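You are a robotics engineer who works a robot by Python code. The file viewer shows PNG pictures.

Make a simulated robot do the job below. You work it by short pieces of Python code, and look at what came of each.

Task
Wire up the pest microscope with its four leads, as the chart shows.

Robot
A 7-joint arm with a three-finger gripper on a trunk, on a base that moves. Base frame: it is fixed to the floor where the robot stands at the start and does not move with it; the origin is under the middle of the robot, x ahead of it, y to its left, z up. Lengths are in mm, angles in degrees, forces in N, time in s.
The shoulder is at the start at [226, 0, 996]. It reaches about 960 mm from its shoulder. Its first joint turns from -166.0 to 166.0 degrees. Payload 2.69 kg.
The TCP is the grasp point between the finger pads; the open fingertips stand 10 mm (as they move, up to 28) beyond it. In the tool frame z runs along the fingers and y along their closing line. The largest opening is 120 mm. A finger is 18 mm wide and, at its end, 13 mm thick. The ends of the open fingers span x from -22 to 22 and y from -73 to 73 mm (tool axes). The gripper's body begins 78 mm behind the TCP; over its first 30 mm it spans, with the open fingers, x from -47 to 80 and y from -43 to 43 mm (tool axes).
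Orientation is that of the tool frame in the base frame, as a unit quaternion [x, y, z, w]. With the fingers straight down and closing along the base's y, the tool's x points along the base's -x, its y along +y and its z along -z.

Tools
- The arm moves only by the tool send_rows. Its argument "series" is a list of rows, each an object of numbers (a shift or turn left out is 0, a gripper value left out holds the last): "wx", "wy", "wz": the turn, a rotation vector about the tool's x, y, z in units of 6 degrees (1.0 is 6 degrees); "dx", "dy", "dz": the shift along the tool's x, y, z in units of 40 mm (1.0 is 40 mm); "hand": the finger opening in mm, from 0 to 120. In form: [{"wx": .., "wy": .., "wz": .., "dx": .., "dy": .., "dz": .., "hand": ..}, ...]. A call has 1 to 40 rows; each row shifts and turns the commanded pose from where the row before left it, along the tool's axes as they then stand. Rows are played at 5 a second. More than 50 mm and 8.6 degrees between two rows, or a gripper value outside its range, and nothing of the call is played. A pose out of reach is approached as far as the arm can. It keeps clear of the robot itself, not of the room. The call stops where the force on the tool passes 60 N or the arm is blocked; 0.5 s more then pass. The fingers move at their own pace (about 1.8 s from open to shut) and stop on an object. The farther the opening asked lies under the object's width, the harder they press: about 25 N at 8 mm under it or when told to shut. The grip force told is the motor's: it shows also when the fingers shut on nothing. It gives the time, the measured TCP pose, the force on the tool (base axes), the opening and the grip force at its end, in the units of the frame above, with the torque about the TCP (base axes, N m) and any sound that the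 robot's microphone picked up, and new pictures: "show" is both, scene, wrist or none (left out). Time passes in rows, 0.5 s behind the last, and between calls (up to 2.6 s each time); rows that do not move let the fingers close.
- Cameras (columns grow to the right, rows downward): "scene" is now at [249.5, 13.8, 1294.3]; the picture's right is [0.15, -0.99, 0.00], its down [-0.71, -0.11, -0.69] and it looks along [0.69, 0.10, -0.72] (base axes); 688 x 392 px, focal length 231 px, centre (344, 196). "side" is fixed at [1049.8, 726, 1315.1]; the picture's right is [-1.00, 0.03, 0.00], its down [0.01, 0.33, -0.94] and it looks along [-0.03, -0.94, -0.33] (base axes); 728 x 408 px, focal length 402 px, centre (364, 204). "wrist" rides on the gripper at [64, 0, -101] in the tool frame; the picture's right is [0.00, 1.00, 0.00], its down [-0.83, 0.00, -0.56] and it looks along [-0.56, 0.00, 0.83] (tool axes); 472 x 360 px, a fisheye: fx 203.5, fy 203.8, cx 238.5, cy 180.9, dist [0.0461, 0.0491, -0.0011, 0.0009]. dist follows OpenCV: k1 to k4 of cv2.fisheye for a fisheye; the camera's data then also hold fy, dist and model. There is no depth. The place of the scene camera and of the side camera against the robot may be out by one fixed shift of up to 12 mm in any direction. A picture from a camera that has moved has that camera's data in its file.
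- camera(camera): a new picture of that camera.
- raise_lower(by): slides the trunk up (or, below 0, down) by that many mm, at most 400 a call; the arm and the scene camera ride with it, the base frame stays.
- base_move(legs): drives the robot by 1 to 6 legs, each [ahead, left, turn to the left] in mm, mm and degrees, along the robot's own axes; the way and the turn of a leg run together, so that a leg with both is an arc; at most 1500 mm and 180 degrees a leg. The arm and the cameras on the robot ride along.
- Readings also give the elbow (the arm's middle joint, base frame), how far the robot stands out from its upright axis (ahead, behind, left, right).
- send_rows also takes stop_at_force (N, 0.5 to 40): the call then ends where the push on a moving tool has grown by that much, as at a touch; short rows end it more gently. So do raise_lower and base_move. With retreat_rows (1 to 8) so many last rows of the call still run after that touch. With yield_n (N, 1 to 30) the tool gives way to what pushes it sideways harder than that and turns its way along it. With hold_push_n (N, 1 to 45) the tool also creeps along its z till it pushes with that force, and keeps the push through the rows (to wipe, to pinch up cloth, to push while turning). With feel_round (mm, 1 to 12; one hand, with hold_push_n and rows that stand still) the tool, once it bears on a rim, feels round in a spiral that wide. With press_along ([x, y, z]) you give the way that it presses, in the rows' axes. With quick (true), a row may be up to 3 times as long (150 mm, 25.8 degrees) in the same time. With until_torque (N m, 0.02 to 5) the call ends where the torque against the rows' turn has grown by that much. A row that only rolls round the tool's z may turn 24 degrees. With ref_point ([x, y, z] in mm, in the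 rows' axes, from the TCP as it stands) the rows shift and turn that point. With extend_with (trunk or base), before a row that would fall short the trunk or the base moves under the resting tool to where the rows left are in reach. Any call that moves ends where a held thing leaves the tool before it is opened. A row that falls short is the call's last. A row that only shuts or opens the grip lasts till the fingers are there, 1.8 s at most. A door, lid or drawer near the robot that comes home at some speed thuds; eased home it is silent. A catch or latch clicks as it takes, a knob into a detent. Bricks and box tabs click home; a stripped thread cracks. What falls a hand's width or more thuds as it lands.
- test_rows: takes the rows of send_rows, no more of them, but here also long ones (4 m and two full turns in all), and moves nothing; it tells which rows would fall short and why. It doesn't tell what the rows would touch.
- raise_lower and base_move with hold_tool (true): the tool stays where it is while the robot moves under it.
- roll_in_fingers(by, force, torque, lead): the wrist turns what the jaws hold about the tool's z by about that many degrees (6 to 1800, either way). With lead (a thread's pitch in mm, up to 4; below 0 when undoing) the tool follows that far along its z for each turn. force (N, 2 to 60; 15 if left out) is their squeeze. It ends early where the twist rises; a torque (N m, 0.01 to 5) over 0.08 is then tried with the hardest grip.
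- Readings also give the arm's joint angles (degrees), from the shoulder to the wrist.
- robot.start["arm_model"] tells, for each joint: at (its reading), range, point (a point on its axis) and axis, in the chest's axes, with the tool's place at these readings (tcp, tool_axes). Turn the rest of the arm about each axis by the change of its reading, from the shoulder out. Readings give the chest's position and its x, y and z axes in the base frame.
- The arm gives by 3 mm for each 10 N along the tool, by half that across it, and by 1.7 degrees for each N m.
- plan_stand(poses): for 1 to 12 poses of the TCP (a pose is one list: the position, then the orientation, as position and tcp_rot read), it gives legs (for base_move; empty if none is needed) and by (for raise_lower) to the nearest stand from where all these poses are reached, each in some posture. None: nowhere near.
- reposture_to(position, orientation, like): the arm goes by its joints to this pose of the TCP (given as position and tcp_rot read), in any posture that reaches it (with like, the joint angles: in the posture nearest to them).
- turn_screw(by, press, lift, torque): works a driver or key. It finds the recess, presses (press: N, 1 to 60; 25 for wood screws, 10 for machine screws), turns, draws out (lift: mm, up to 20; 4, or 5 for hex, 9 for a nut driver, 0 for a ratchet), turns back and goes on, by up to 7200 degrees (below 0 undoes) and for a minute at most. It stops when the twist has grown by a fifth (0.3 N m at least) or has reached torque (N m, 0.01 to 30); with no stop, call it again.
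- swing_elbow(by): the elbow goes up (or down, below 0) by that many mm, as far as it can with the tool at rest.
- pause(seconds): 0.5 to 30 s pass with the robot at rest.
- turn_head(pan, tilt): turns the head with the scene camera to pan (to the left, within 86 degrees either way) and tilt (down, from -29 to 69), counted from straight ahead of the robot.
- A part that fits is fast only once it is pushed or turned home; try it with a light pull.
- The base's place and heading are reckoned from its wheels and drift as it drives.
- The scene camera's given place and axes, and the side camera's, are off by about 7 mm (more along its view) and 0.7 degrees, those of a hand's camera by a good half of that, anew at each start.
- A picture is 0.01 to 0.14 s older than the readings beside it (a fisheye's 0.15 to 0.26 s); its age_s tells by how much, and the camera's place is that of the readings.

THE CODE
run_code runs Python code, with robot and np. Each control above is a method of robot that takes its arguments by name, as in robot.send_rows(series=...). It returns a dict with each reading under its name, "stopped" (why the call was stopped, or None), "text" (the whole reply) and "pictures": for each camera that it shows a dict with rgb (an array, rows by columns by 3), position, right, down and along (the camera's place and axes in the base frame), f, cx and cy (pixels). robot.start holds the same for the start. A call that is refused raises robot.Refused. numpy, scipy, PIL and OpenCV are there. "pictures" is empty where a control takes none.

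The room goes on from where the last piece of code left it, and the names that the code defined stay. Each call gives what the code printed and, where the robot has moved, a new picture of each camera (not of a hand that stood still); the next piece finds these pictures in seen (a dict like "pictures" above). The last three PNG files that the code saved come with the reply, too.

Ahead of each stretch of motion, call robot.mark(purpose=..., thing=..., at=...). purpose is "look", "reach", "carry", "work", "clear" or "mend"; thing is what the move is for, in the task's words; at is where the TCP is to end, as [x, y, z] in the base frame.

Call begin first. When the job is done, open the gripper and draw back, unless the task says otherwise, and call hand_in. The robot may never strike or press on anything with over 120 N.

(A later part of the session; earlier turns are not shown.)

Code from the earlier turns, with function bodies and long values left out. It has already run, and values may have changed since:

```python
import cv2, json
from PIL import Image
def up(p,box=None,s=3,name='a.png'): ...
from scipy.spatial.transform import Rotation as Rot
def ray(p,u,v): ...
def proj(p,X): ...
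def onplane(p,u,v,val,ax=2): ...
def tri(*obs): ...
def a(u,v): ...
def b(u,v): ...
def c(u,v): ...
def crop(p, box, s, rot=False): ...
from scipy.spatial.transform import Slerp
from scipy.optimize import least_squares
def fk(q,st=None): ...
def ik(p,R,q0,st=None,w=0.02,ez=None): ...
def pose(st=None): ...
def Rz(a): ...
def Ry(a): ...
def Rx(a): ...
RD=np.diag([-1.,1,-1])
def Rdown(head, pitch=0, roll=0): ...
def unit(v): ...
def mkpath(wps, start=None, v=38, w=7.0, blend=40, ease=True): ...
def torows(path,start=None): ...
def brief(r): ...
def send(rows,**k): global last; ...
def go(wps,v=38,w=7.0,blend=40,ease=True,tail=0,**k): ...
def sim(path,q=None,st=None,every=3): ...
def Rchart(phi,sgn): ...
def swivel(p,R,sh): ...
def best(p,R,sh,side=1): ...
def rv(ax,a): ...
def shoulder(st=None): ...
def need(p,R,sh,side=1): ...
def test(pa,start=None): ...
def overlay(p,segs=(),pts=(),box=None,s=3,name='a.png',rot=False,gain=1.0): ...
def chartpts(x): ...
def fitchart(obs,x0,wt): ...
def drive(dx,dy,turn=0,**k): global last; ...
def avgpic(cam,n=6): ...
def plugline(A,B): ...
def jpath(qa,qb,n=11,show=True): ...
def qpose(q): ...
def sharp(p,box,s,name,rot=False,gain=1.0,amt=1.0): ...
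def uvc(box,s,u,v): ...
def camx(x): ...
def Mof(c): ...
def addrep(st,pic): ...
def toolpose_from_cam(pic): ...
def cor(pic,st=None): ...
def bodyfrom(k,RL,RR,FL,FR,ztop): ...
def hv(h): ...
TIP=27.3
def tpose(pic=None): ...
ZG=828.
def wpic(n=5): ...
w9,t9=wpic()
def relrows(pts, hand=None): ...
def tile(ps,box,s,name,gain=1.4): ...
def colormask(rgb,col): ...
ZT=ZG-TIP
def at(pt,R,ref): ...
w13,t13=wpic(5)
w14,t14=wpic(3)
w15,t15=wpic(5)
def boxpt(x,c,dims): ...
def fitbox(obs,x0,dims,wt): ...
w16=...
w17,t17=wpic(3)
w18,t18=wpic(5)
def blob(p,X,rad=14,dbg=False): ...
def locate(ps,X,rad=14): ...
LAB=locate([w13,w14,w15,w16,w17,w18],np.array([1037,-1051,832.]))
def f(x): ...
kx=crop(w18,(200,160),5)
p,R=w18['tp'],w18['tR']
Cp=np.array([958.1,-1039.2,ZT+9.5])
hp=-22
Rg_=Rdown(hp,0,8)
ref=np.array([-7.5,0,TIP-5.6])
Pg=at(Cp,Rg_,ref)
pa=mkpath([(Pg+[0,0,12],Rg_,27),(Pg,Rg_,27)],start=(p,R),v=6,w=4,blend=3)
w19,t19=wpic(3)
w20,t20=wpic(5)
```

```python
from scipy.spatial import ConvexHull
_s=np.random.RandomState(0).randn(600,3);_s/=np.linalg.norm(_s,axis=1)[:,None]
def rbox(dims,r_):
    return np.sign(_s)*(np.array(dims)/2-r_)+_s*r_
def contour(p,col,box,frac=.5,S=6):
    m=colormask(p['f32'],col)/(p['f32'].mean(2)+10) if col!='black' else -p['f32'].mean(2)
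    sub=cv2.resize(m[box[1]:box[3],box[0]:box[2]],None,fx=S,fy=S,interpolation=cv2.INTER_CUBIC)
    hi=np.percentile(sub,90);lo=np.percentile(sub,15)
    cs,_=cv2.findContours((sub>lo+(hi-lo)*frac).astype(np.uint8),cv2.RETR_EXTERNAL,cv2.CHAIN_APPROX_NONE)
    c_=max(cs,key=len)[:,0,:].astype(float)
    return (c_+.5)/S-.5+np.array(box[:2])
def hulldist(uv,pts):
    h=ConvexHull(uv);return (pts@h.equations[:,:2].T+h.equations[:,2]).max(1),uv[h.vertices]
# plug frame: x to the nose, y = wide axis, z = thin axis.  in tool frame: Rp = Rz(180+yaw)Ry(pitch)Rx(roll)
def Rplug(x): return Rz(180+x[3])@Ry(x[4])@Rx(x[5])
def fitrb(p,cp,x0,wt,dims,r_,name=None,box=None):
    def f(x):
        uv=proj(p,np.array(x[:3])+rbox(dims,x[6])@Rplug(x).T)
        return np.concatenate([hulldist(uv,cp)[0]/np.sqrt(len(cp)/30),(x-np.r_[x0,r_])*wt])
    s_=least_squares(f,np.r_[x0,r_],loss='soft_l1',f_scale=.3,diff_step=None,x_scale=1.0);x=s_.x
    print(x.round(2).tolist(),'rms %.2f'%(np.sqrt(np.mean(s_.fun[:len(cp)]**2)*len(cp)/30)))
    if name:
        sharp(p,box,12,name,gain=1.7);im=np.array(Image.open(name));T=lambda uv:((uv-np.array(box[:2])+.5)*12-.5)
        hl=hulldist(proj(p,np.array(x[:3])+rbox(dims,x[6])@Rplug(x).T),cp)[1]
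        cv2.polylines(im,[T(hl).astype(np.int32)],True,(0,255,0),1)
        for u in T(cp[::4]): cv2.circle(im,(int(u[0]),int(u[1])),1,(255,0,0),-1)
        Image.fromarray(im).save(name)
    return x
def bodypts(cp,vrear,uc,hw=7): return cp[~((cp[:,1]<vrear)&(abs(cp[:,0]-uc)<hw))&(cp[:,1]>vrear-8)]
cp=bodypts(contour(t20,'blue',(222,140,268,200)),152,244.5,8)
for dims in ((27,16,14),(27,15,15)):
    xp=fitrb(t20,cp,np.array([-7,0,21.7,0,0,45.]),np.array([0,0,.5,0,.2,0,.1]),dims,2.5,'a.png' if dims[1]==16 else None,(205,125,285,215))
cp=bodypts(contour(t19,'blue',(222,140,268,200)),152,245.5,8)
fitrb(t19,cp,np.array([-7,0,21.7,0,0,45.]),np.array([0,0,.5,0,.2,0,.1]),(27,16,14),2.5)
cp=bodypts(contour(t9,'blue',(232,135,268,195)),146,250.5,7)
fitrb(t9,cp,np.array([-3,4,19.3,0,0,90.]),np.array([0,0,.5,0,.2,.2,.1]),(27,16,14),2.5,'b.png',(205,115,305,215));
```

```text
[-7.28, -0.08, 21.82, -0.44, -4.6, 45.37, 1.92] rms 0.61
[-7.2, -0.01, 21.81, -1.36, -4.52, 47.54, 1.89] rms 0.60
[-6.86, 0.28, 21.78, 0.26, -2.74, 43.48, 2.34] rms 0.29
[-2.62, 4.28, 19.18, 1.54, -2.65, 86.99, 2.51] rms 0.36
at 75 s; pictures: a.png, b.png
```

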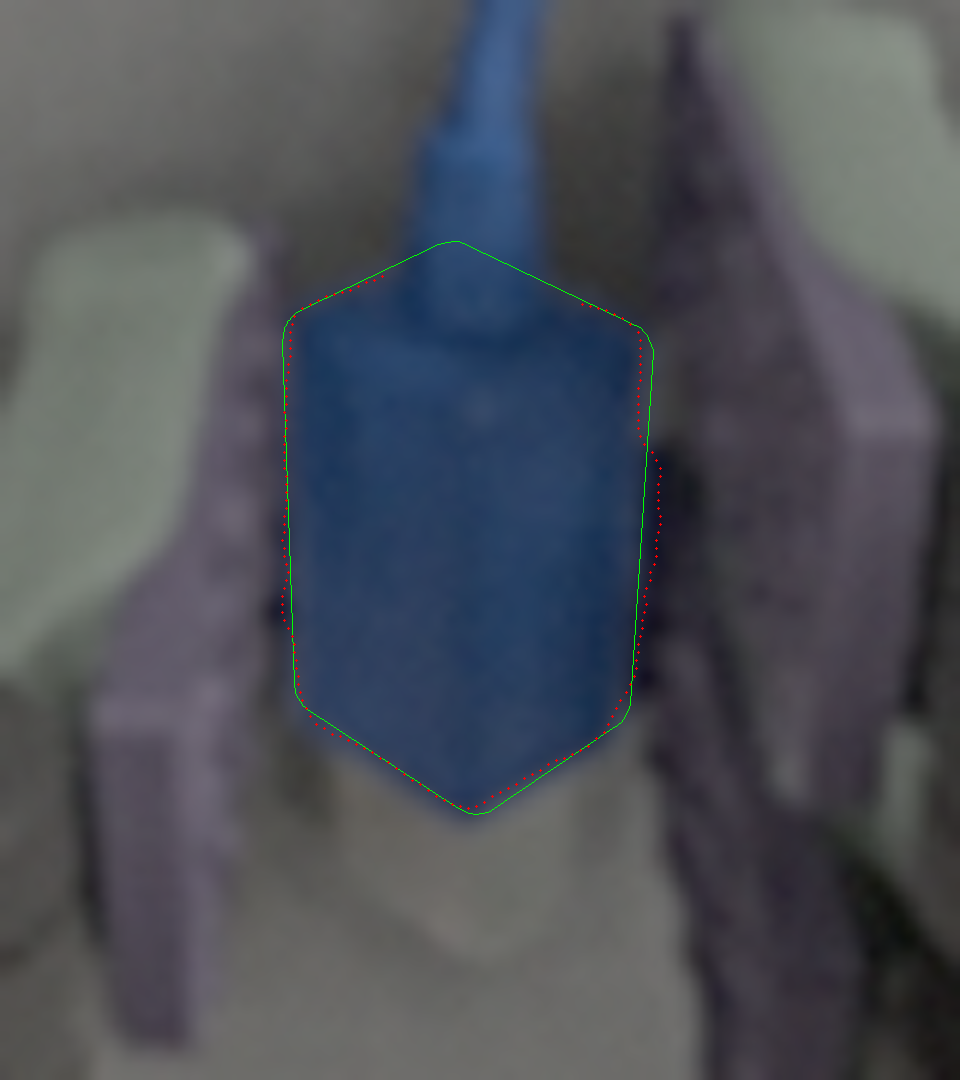

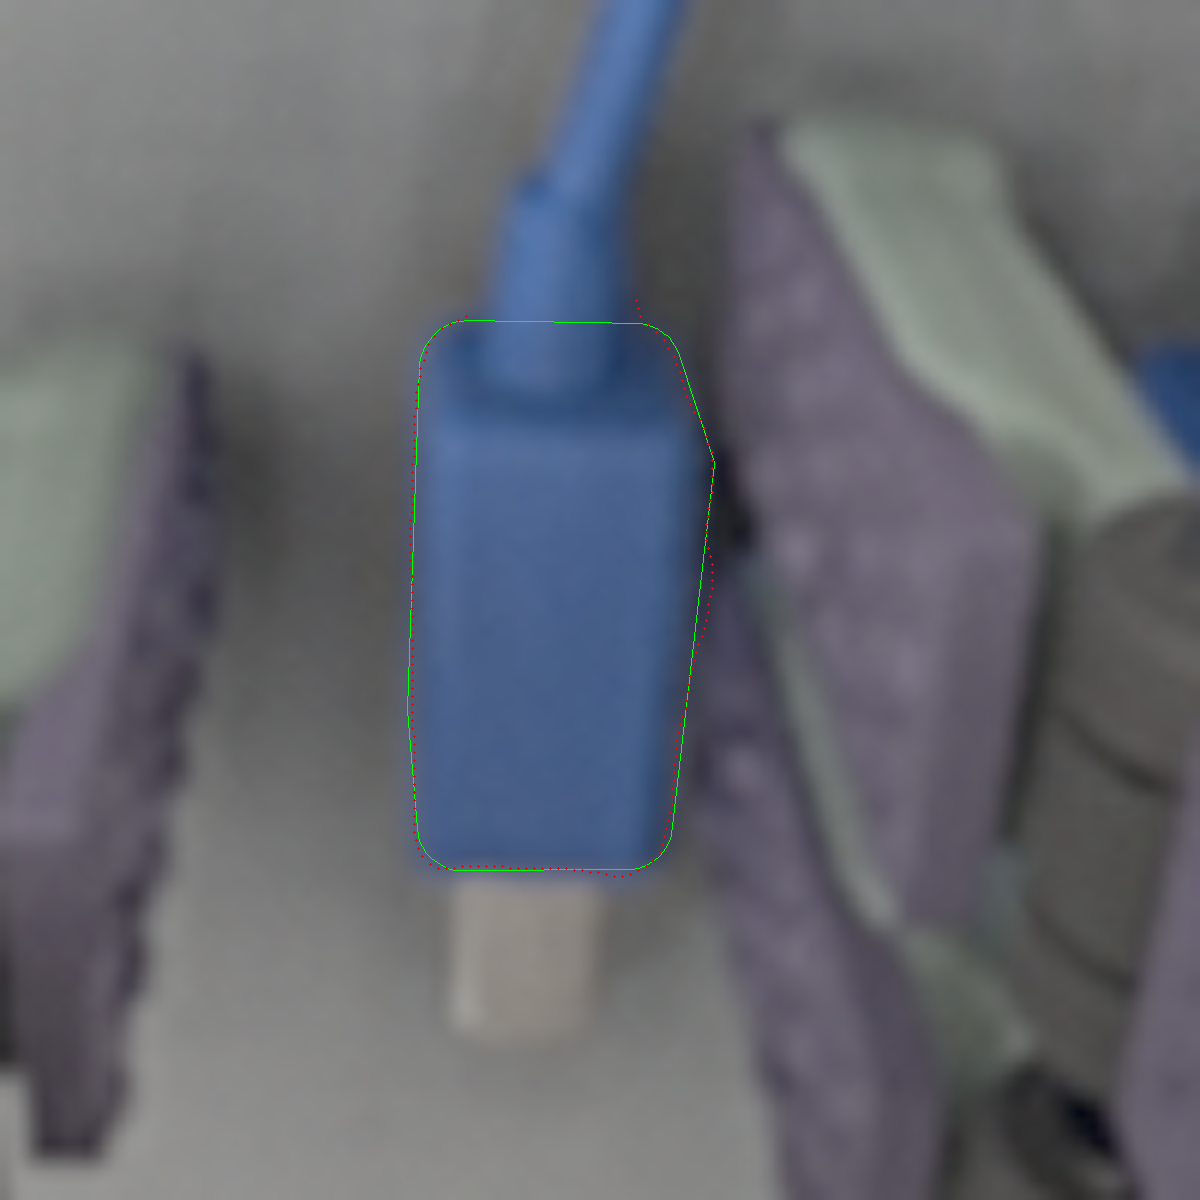

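```python
HP=-2.9
def toolfor(tip_w,head,plug,pitch=0):
    # plug: dict(tip=tool-frame tip, R=plug axes in tool frame)
    Rw=Rz(head)@Ry(pitch)@np.diag([1.,-1,-1]);Rt=Rw@plug['R'].T
    return np.asarray(tip_w,float)-Rt@plug['tip'],Rt
plug=dict(R=Rplug([0,0,0,0,0,46.5]),tip=np.array([-33.4,0,21.8]))
LABe=np.array([1036.5,-1049.6,835.])
P1,R1=toolfor(LABe-hv(HP)*14,HP,plug)
p,R=w20['tp'],w20['tR']
Rm=Slerp([0,1],Rot.from_matrix([R,R1]))(.2).as_matrix()
pa=mkpath([(at(p+R@plug['tip']+[3,0,16],Rm,plug['tip']),Rm),(P1,R1)],start=(p,R),v=12,w=6,blend=5)
bad,t=test(pa,(p,R));print(len(pa),t,Rot.from_matrix(R1@RD).as_euler('ZYX',degrees=True))
robot.mark(purpose="carry",thing="blue lead's first plug to data outlet LAB",at=(P1+hv(HP)*26).round().tolist())
if not bad:
    send(torows(pa,(p,R)));w21,t21=wpic(5);print(w21['tp'],P1)
    overlay(w21,[],[LAB,w21['tp']+w21['tR']@plug['tip']],(195,135,295,245),11,'a.png',gain=1.6)
```

```text
12 every row is in reach [ -2.9   0.  -46.5]
t 77.6 stop None p [  990.2 -1032.1   850.7] head/pitch/roll [ -3.2  -0.2 -46.6] F [0.9, 0.7, 0.1] M [0.01, 0.0, 0.02] w 21.4 24.6
  q [-22.9, 91.1, 93.8, 95.0, -110.4, -42.9, -62.9] elbow [874.4, -521.6, 1036.5] chest [424.5, -606.9, 1031.6]
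  > joints allow a turn about the tool's z of: [230.0, -140.0]
[  989.8 -1031.6   850.7] [  990.  -1031.4   850. ]
at 78 s; pictures: scene, wrist, side, a.png
```

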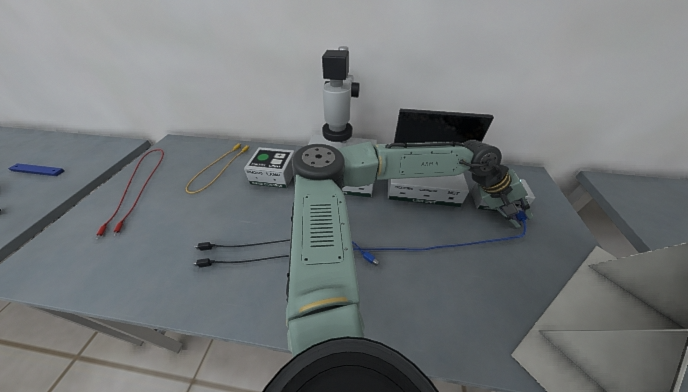

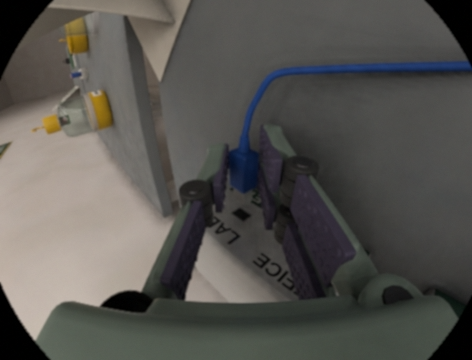

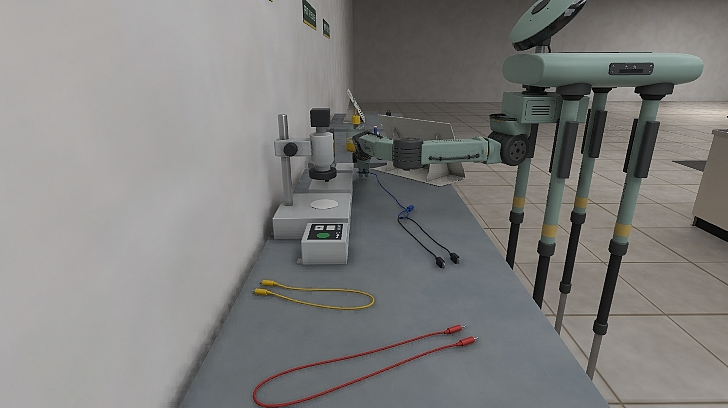

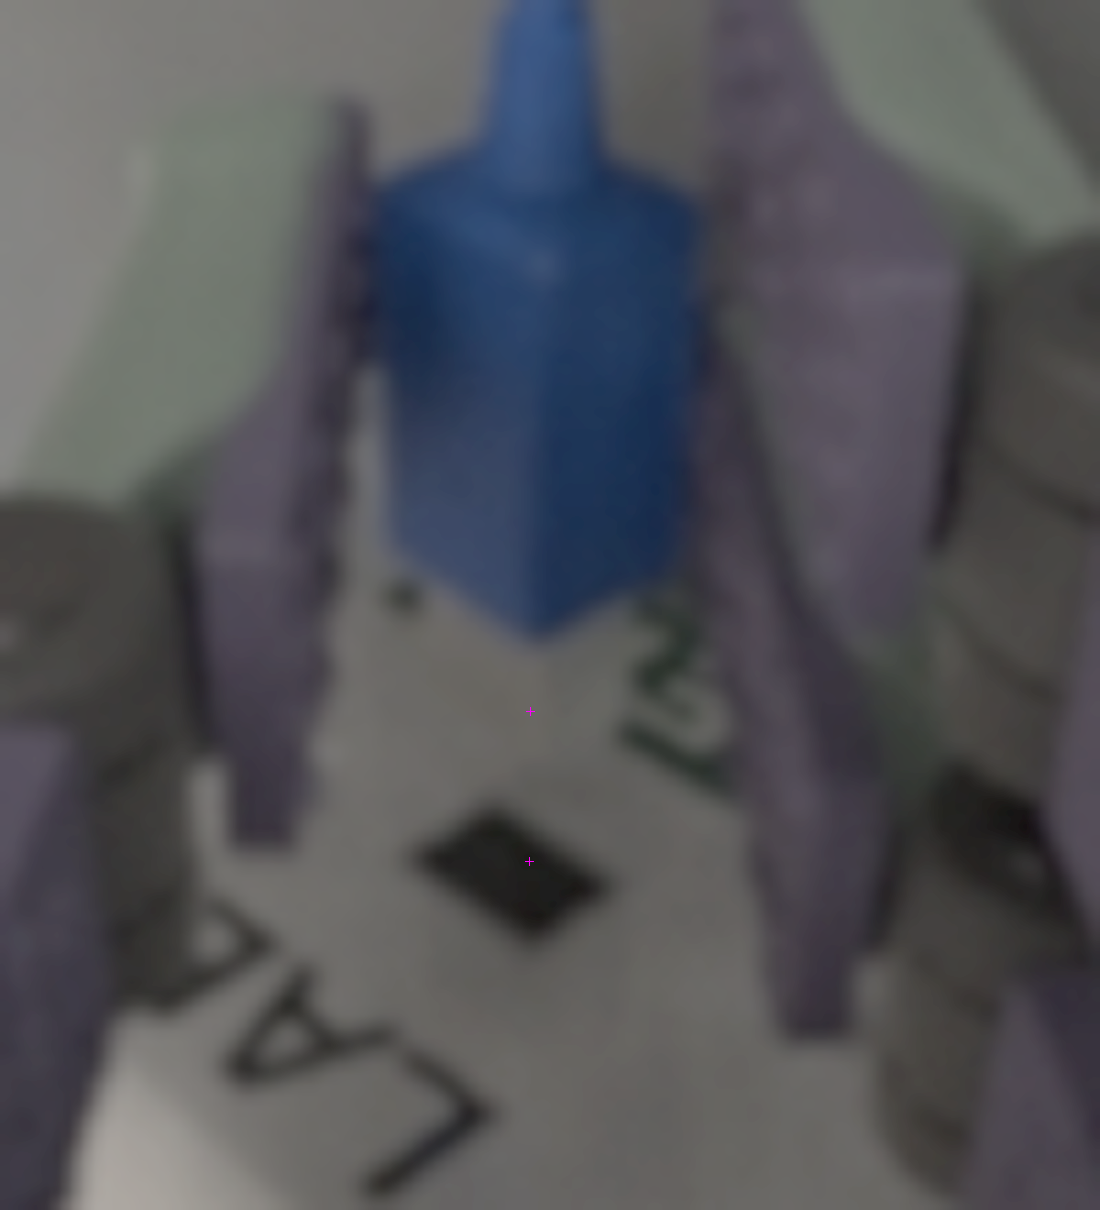

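```python
LAB=locate([w13,w14,w15,w16,w17,w18,w19,w20,w21,w21],LAB,12)
def intool(w,X): return w['tR'].T@(np.asarray(X)-w['tp'])
b_=blob(w21,LAB,12)[0];Xt=intool(w21,LAB);print('socket in tool',Xt)
for dx in (-3,0,3): print(onplane(t21,*b_,Xt[0]+dx,0))
k21=crop(t21,(195,135),11)
cs=[onplane(*k21(*uv),Xt[0],0) for uv in ((408,860),(535,945),(615,885),(492,802))];print(cs,[np.linalg.norm(cs[i]-cs[i-1]).round(1) for i in range(4)])
cp=bodypts(contour(t21,'blue',(222,140,268,200)),152,244.5,8)
fitrb(t21,cp,np.array([-7,0,21.7,0,0,45.]),np.array([0,0,.5,0,.2,0,.1]),(28,16,14),2.5);
```

```text
blob [230.8 260.7] area 91 pred [230.8 261.1]
  blob [224.6 263.5] area 96 pred [224.8 264.2]
  blob [218.1 247.6] area 76 pred [217.6 247.3]
  blob [249.8 238.1] area 115 pred [248.8 238.1]
  blob [225.1 251.8] area 132 pred [225.1 251.6]
  blob [250.  254.7] area 128 pred [250.4 254.3]
  blob [270.  262.4] area 143 pred [270.4 262.5]
  blob [270.2 263.1] area 146 pred [270.3 262.6]
  blob [241.3 214.1] area 135 pred [242.6 212.8]
  blob [241.3 214.1] area 135 pred [242.6 212.8]
[ 1036.1 -1049.9   835.7] [0.6 0.8 0.6 1.1 0.3 0.2 0.5 0.1 1.1 1.1]
socket in tool [-47.3  -0.   21.6]
[-50.3  -0.8  23.7]
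[-47.3  -0.8  20.5]
[-44.3  -0.9  17.3]
[array([-47.3,  -8.4,  22.1]), array([-47.3,   0.5,  13.6]), array([-47.3,   6.2,  19.6]), array([-47.3,  -2.4,  28.4])] [np.float64(8.7), np.float64(12.3), np.float64(8.3), np.float64(12.3)]
[-7.64, 0.08, 21.8, -3.18, -8.41, 48.72, 2.58] rms 0.51
at 78 s; pictures: none, as the robot has not moved
```

```python
robot.mark(purpose="work",thing="blue plug into data outlet LAB",at=(w21['tp']+hv(HP)*26).round().tolist())
pts=[(-3,-.5,-.7),(-7,-.8,-1.2),(-10,-.8,-1.2)]+[(-10-1.5*i,-.8,-1.2) for i in range(1,10)]
send(relrows(pts),stop_at_force=5)
w22,t22=wpic(4);print(intool(w21,w22['tp']));sharp(t22,(195,135,295,245),10,'a.png',gain=1.7)
```

```text
t 80.6 stop stopped in row 12: the force on the tool changed by as much as was asked; the commanded pose now lies on the row's line, as far along as the tool got p [ 1009.6 -1032.8   850.8] head/pitch/roll [ -3.4  -0.4 -46.4] F [-0.1, -0.2, -0.5] M [0.06, -0.03, -0.02] w 21.4 24.2
  q [-21.6, 89.6, 92.2, 90.5, -111.7, -45.8, -59.2] elbow [874.7, -532.0, 1028.3] chest [424.6, -607.0, 1031.6]
  > joints allow a turn about the tool's z of: [230.0, -140.0]
  > stopped in row 12: the force on the tool changed by as much as was asked; the commanded pose now lies on the row's line, as far along as the tool got
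[-19.4   0.5  -0.6]
at 81 s; pictures: scene, wrist, side, a.png
```

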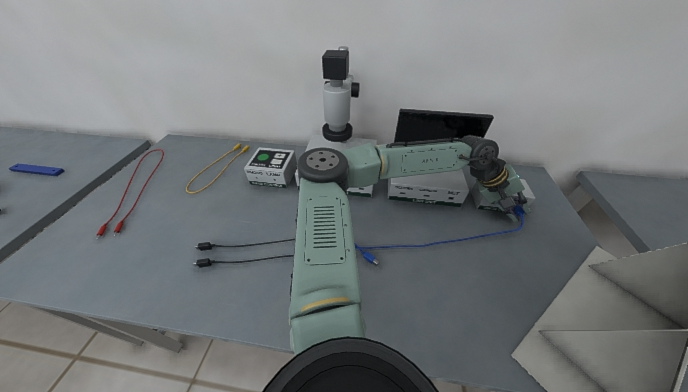

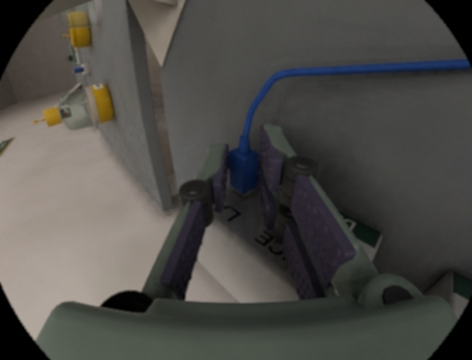

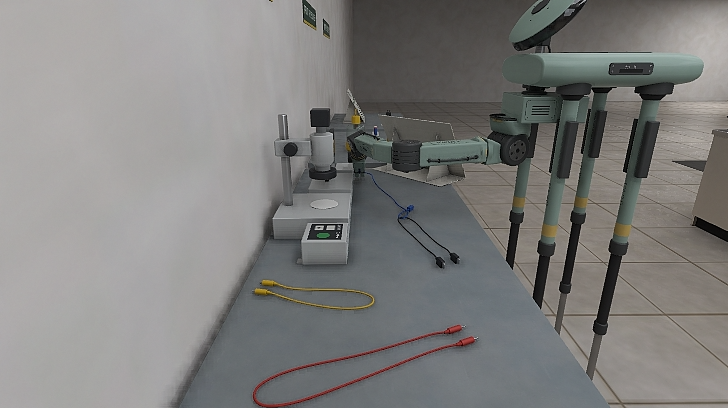

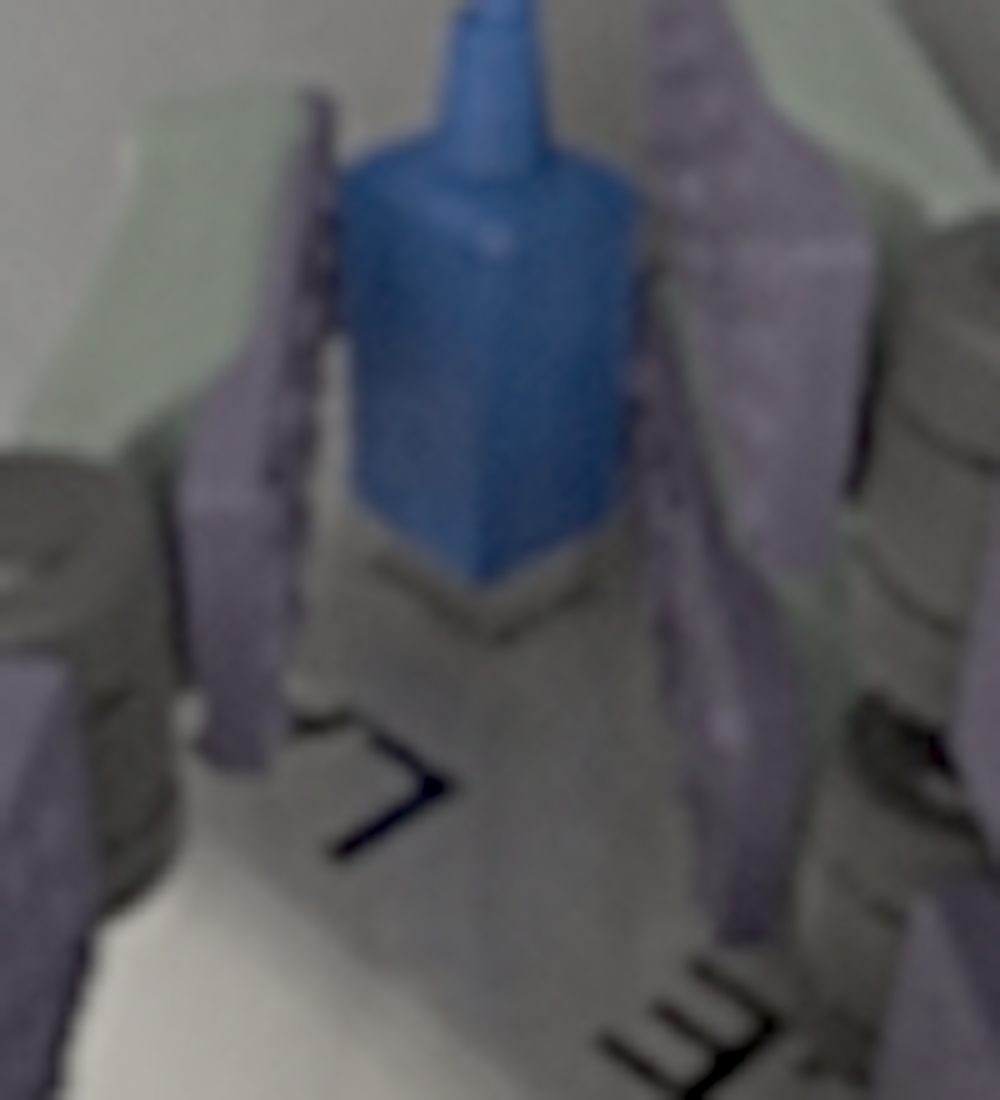

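```python
send([{'dx':0}]*7,hold_push_n=14,press_along=[-1,0,0])
w23,t23=wpic(4);print(intool(w21,w23['tp']));sharp(t23,(195,135,295,245),10,'a.png',gain=1.7)
```

```text
t 82.2 stop None p [ 1014.5 -1032.9   852.2] head/pitch/roll [ -3.2  -0.2 -46.2] F [-14.3, 3.6, 0.4] M [0.02, 0.06, 0.18] w 21.4 24.3
  q [-21.2, 89.3, 92.0, 89.5, -111.7, -46.3, -58.8] elbow [877.0, -533.8, 1027.2] chest [423.2, -606.5, 1031.7]
  > mean force: [-9.94, 2.49, 0.69]
  > joints allow a turn about the tool's z of: [230.0, -140.0]
  > heard: snap
[-24.3  -0.1  -0.6]
at 82 s; pictures: scene, wrist, side, a.png
```

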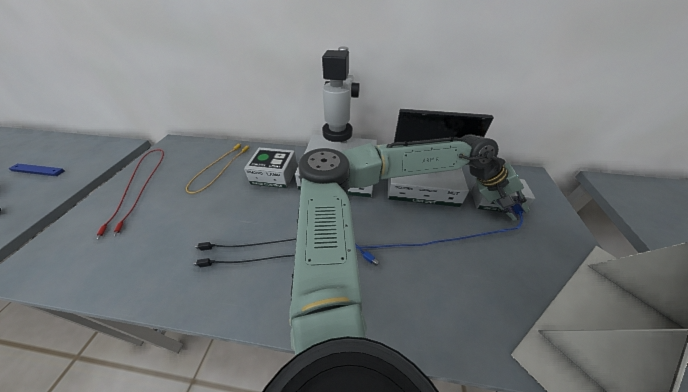

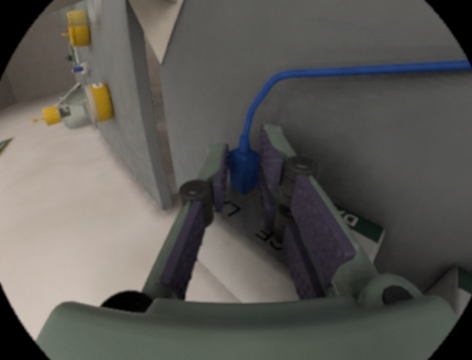

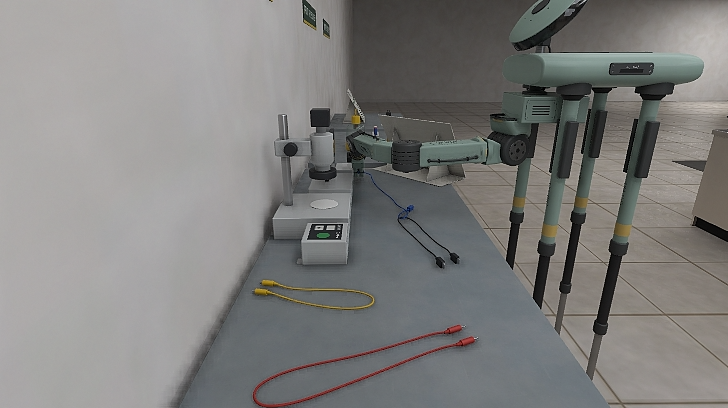

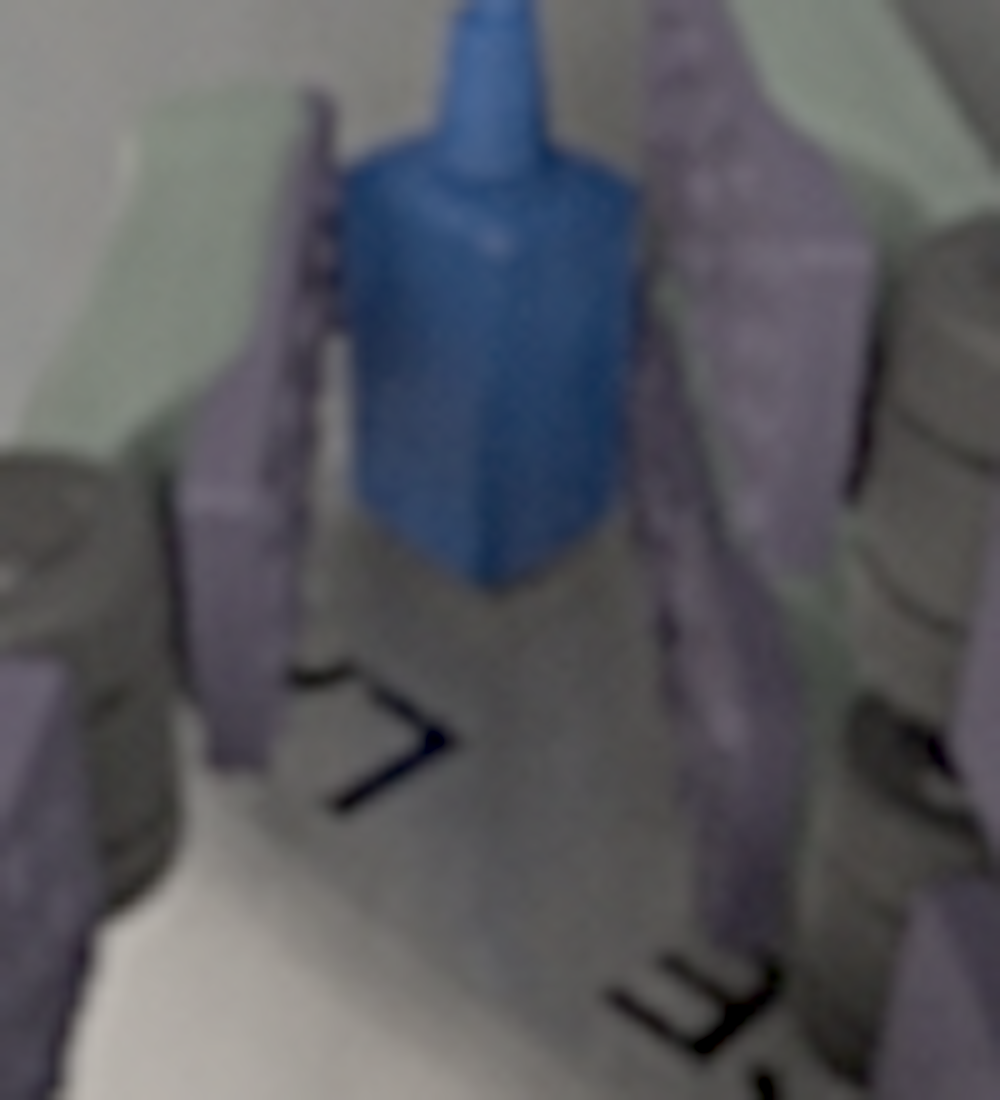

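```python
send([{'dx':1.0/40}]*2+[{'dx':0}]*4,hold_push_n=4,press_along=[1,0,0])
w24,t24=wpic(4);print(intool(w21,w24['tp']));sharp(t24,(195,135,295,245),10,'a.png',gain=1.7)
```

```text
t 83.6 stop None p [ 1013.6 -1032.    850.6] head/pitch/roll [ -2.9   0.2 -46.3] F [3.1, -2.9, -0.1] M [-0.06, -0.01, -0.01] w 21.4 24.3
  q [-21.8, 89.4, 92.1, 90.9, -110.3, -45.3, -60.1] elbow [876.6, -529.6, 1023.9] chest [423.3, -607.0, 1031.8]
  > mean force: [6.81, -3.99, -0.34]
  > joints allow a turn about the tool's z of: [230.0, -140.0]
[-22.5   0.7  -0.6]
at 84 s; pictures: scene, wrist, side, a.png
```

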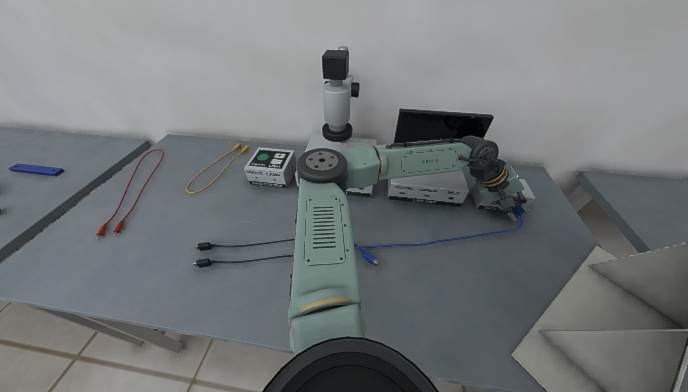

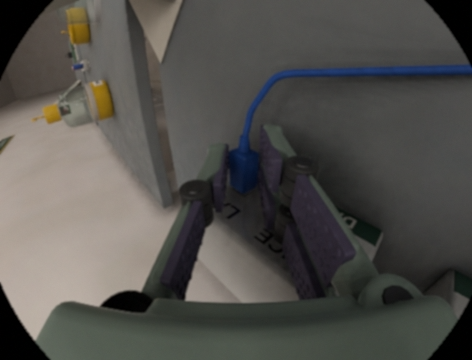

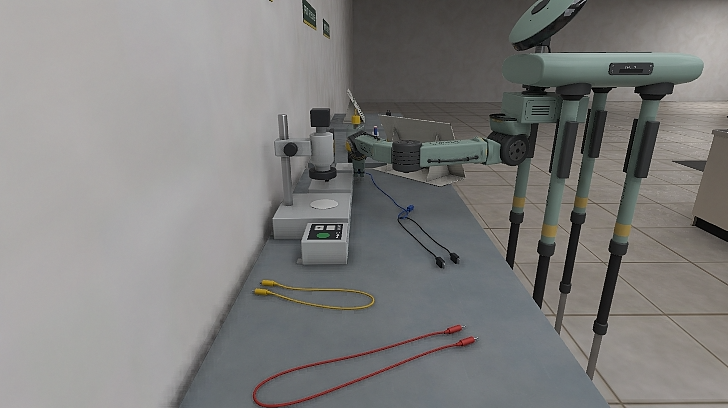

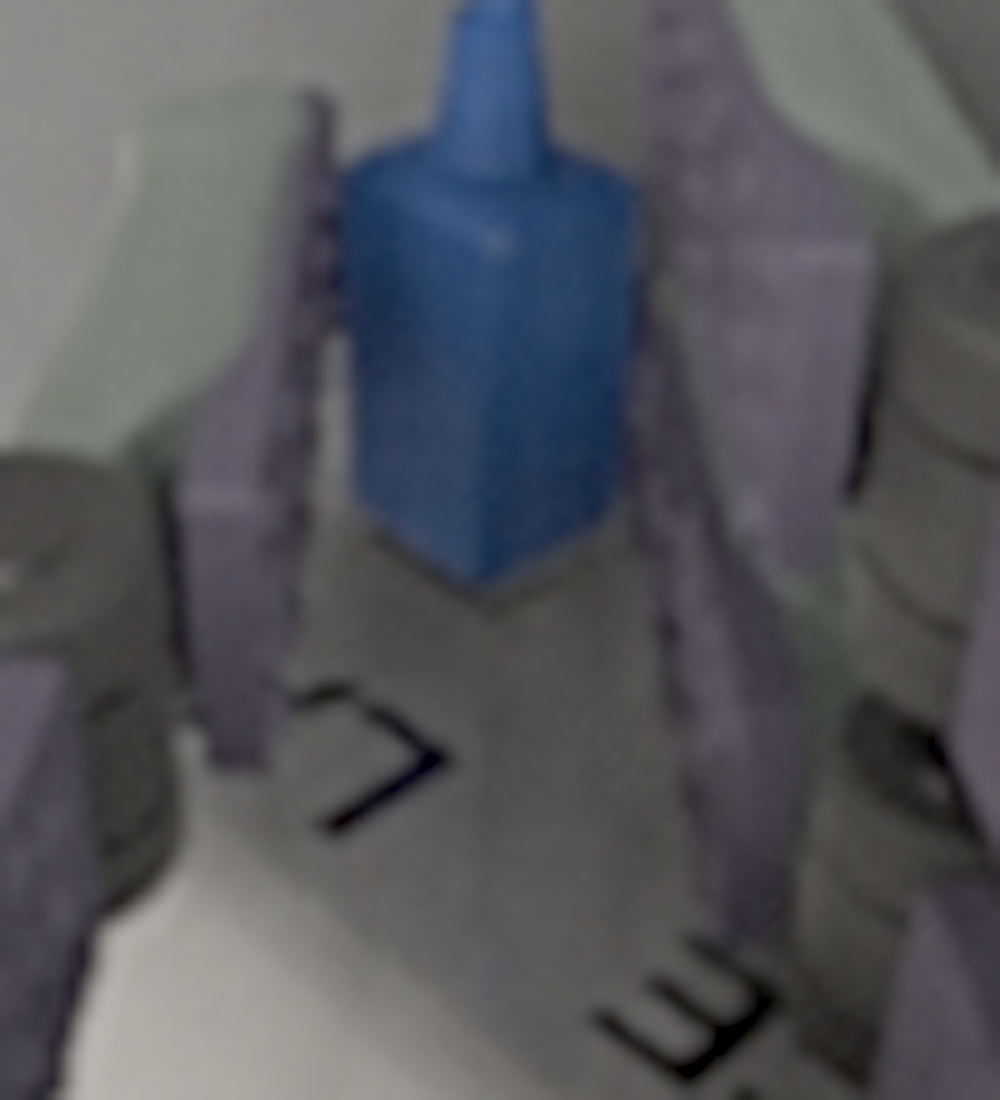

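```python
send([{'dx':-0.5/40},{'hand':27},{'dx':2.5/40},{'dx':2.5/40},{'hand':0}])
send([{'dx':0}]*8,hold_push_n=14,press_along=[-1,0,0])
w25,t25=wpic(4);print(intool(w21,w25['tp']));sharp(t25,(195,135,295,245),10,'a.png',gain=1.7)
```

```text
t 85.5 stop None p [ 1008.2 -1032.1   850.9] head/pitch/roll [ -2.9  -0.4 -46.6] F [-0.3, 0.7, 0.8] M [-0.04, 0.02, 0.0] w 21.4 24.4
  q [-22.0, 89.4, 92.1, 91.8, -110.2, -45.3, -61.0] elbow [876.4, -528.4, 1024.8] chest [423.2, -606.9, 1031.8]
  > joints allow a turn about the tool's z of: [230.0, -140.0]
t 87.3 stop None p [ 1009.5 -1032.8   851.1] head/pitch/roll [ -3.5  -0.9 -46.2] F [-14.5, 4.9, 1.6] M [0.05, 0.23, -0.06] w 21.4 24.6
  q [-21.3, 88.7, 91.4, 89.9, -111.3, -47.0, -59.3] elbow [877.0, -533.9, 1020.7] chest [423.7, -606.5, 1032.1]
  > mean force: [-10.9, 3.86, 0.95]
  > joints allow a turn about the tool's z of: [230.0, -140.0]
[-20.   -0.2  -0.4]
at 87 s; pictures: scene, wrist, side, a.png
```

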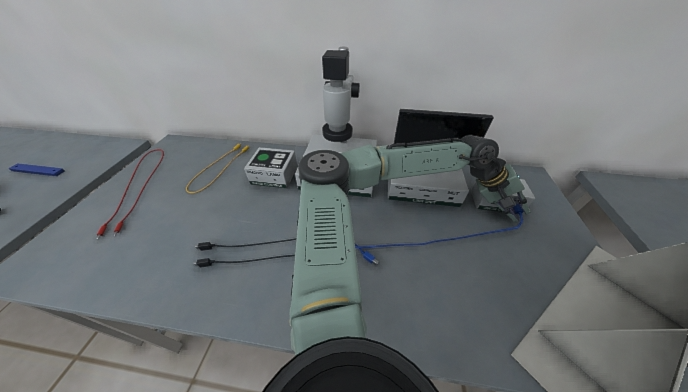

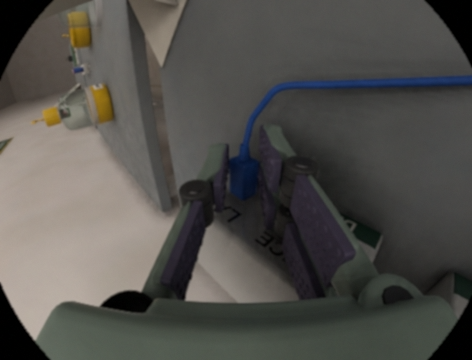

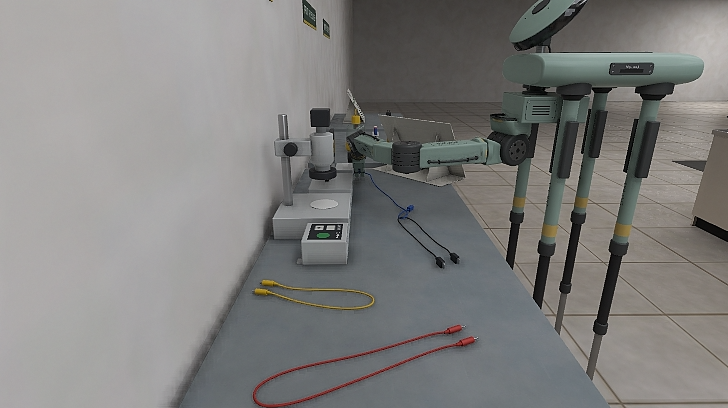

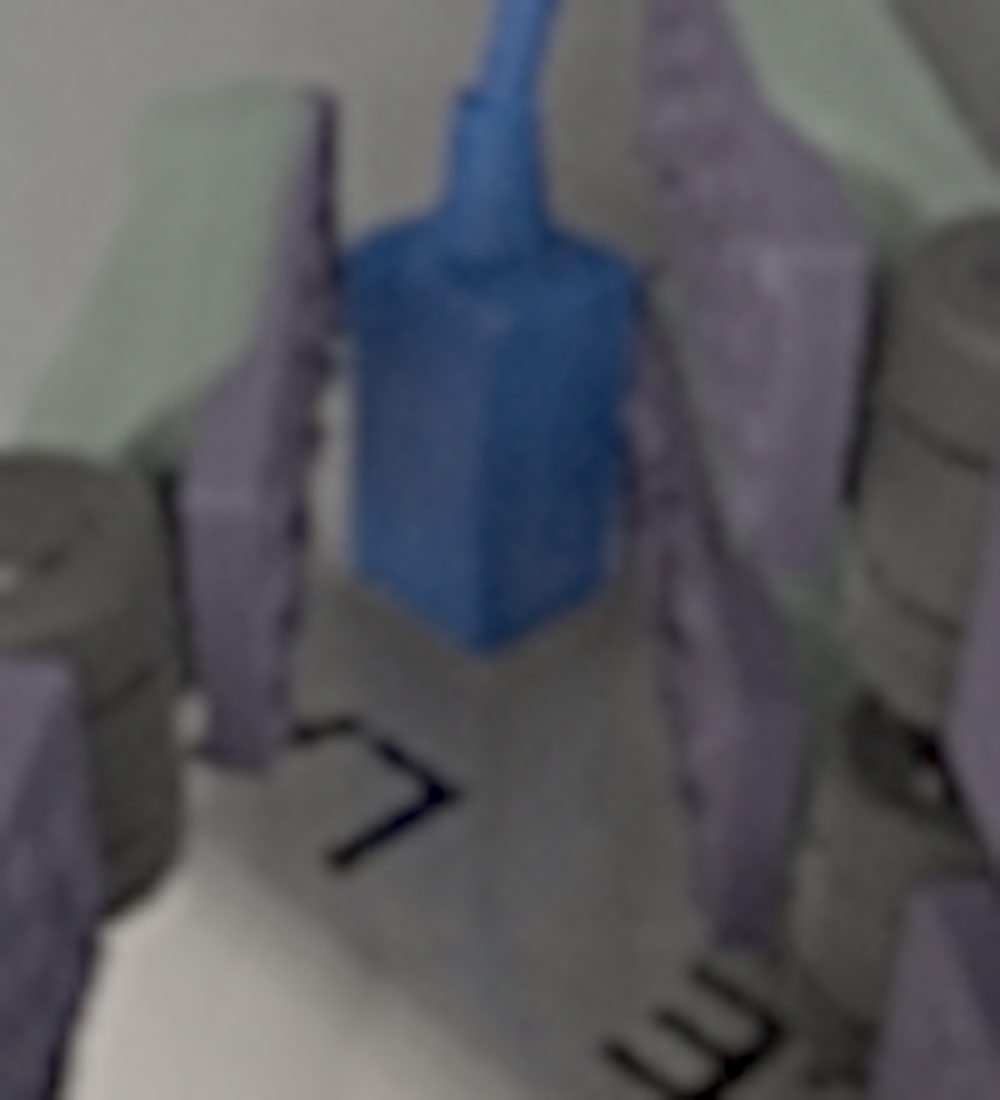

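```python
s25=avgpic('scene',5);sharp(s25,(345,232,395,275),22,'a.png',gain=1.4,amt=.8);sharp(s25,(185,232,245,275),18,'b.png',gain=1.5,amt=.8)
```

```text
at 87 s; pictures: a.png, b.png
```

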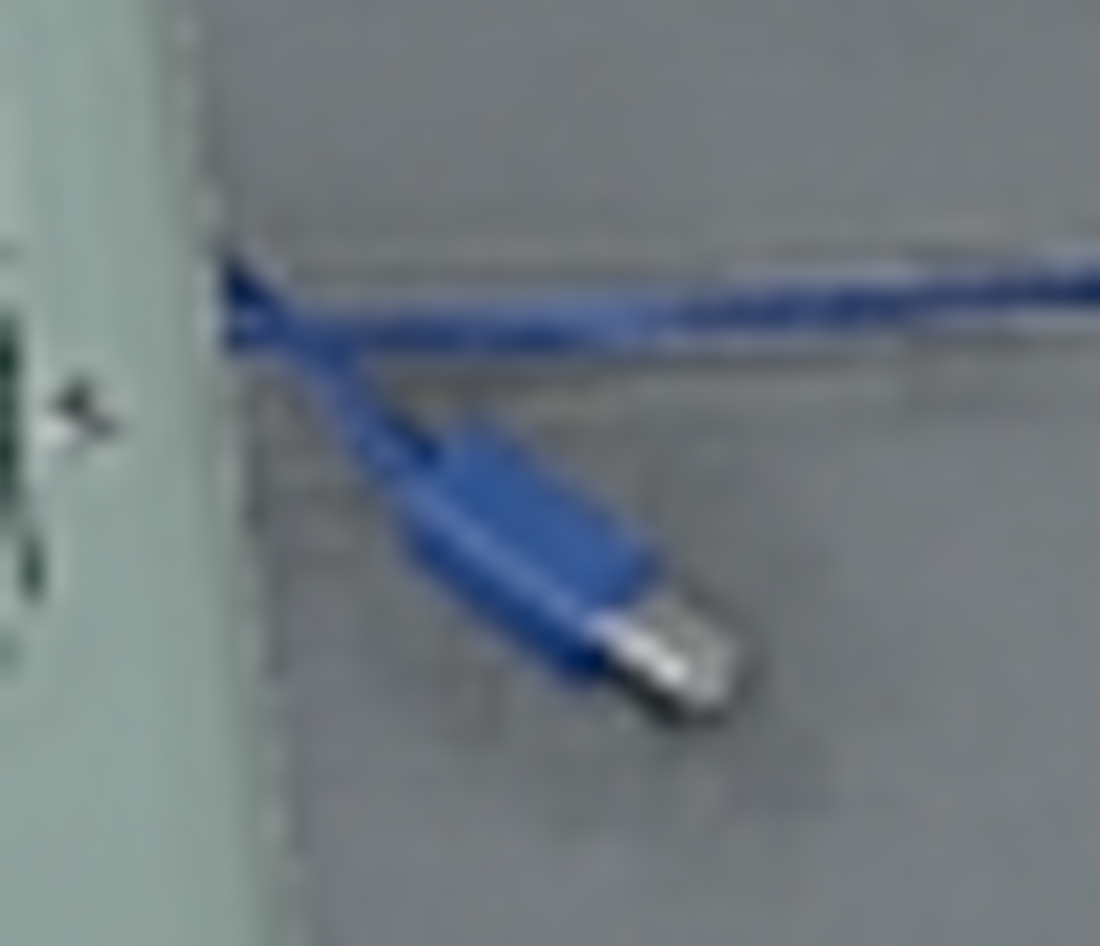

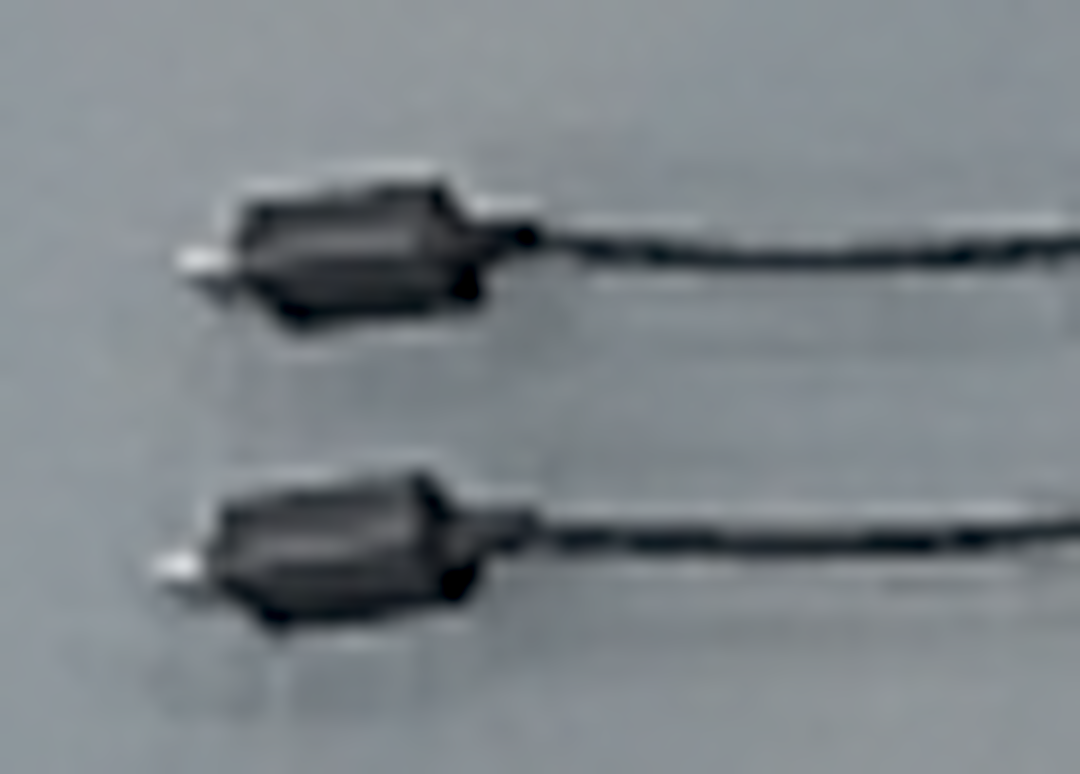

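```python
ka=crop(s25,(345,232),22);kb=crop(s25,(185,232),18)
SO=np.array([-3,3,0.])
A_,B_=onplane(*ka(440,455),ZT+14),onplane(*ka(630,590),ZT+14);c2,h2,_=plugline(A_,B_);print(c2,h2)
for uv in (((425,205),(240,225)),((410,500),(215,525))): print(plugline(onplane(*kb(*uv[0]),ZT+21),onplane(*kb(*uv[1]),ZT+21)))
p,R=w25['tp'],w25['tR']
robot.mark(purpose="clear",thing="blue plug in LAB",at=(p+R@np.array([14,0,-40])).round().tolist())
send([{'dx':1.8/40},{'hand':34}])
p=p+R@np.array([.8,0,0])
hov=c2-hv(h2)*14;hov[2]=ZG+42
wps=[(p+R@np.array([8,0,-14]),R,34),(p+R@np.array([30,0,-60]),R,34),(np.array([900,-800,ZG+75]),Rdown(-70,0,-10),30),(hov,Rdown(h2),28)]
pa=mkpath(wps,start=(p,R),v=30,w=8,blend=12);bad,t=test(pa,(p,R));print(len(pa),t)
robot.mark(purpose="reach",thing="blue lead's second plug",at=[round(hov[0]),round(hov[1]),829])
if not bad:
    send(torows(pa,(p,R)));w26,t26=wpic(5);print(w26['tp'],hov);sharp(t26,(185,95,305,215),10,'a.png',gain=1.5)
```

```text
[ 844.1 -633.7  814.7] -124.67025805980818
(array([ 833.8, -211.2,  821.7]), np.float64(102.94010186062859), np.float64(25.048274833314853))
(array([ 789.4, -232.4,  821.7]), np.float64(103.90089157136386), np.float64(24.838553822762115))
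t 88.0 stop None p [ 1013.7 -1031.3   852.1] head/pitch/roll [ -3.2  -0.2 -46.4] F [-0.9, 0.5, 1.0] M [0.0, -0.01, 0.08] w 34.4 0.7
  q [-21.4, 88.7, 91.3, 89.9, -110.5, -46.6, -59.3] elbow [876.5, -529.9, 1024.6] chest [424.4, -607.8, 1030.3]
  > joints allow a turn about the tool's z of: [230.0, -140.0]
21 every row is in reach
t 92.6 stop None p [ 854.  -621.8  865.9] head/pitch/roll [-124.3   -0.4    0.9] F [-0.2, -0.3, 0.5] M [0.02, 0.05, -0.02] w 27.5 0.0
  q [-69.6, 93.6, 78.3, 136.2, -100.1, -95.0, 53.9] elbow [698.5, -297.8, 1061.6] chest [424.3, -607.8, 1030.0]
  > joints allow a turn about the tool's z of: [120.0, -230.0]
[ 853.9 -623.2  865.2] [ 852.1 -622.1  870. ]
at 93 s; pictures: scene, wrist, side, a.png
```

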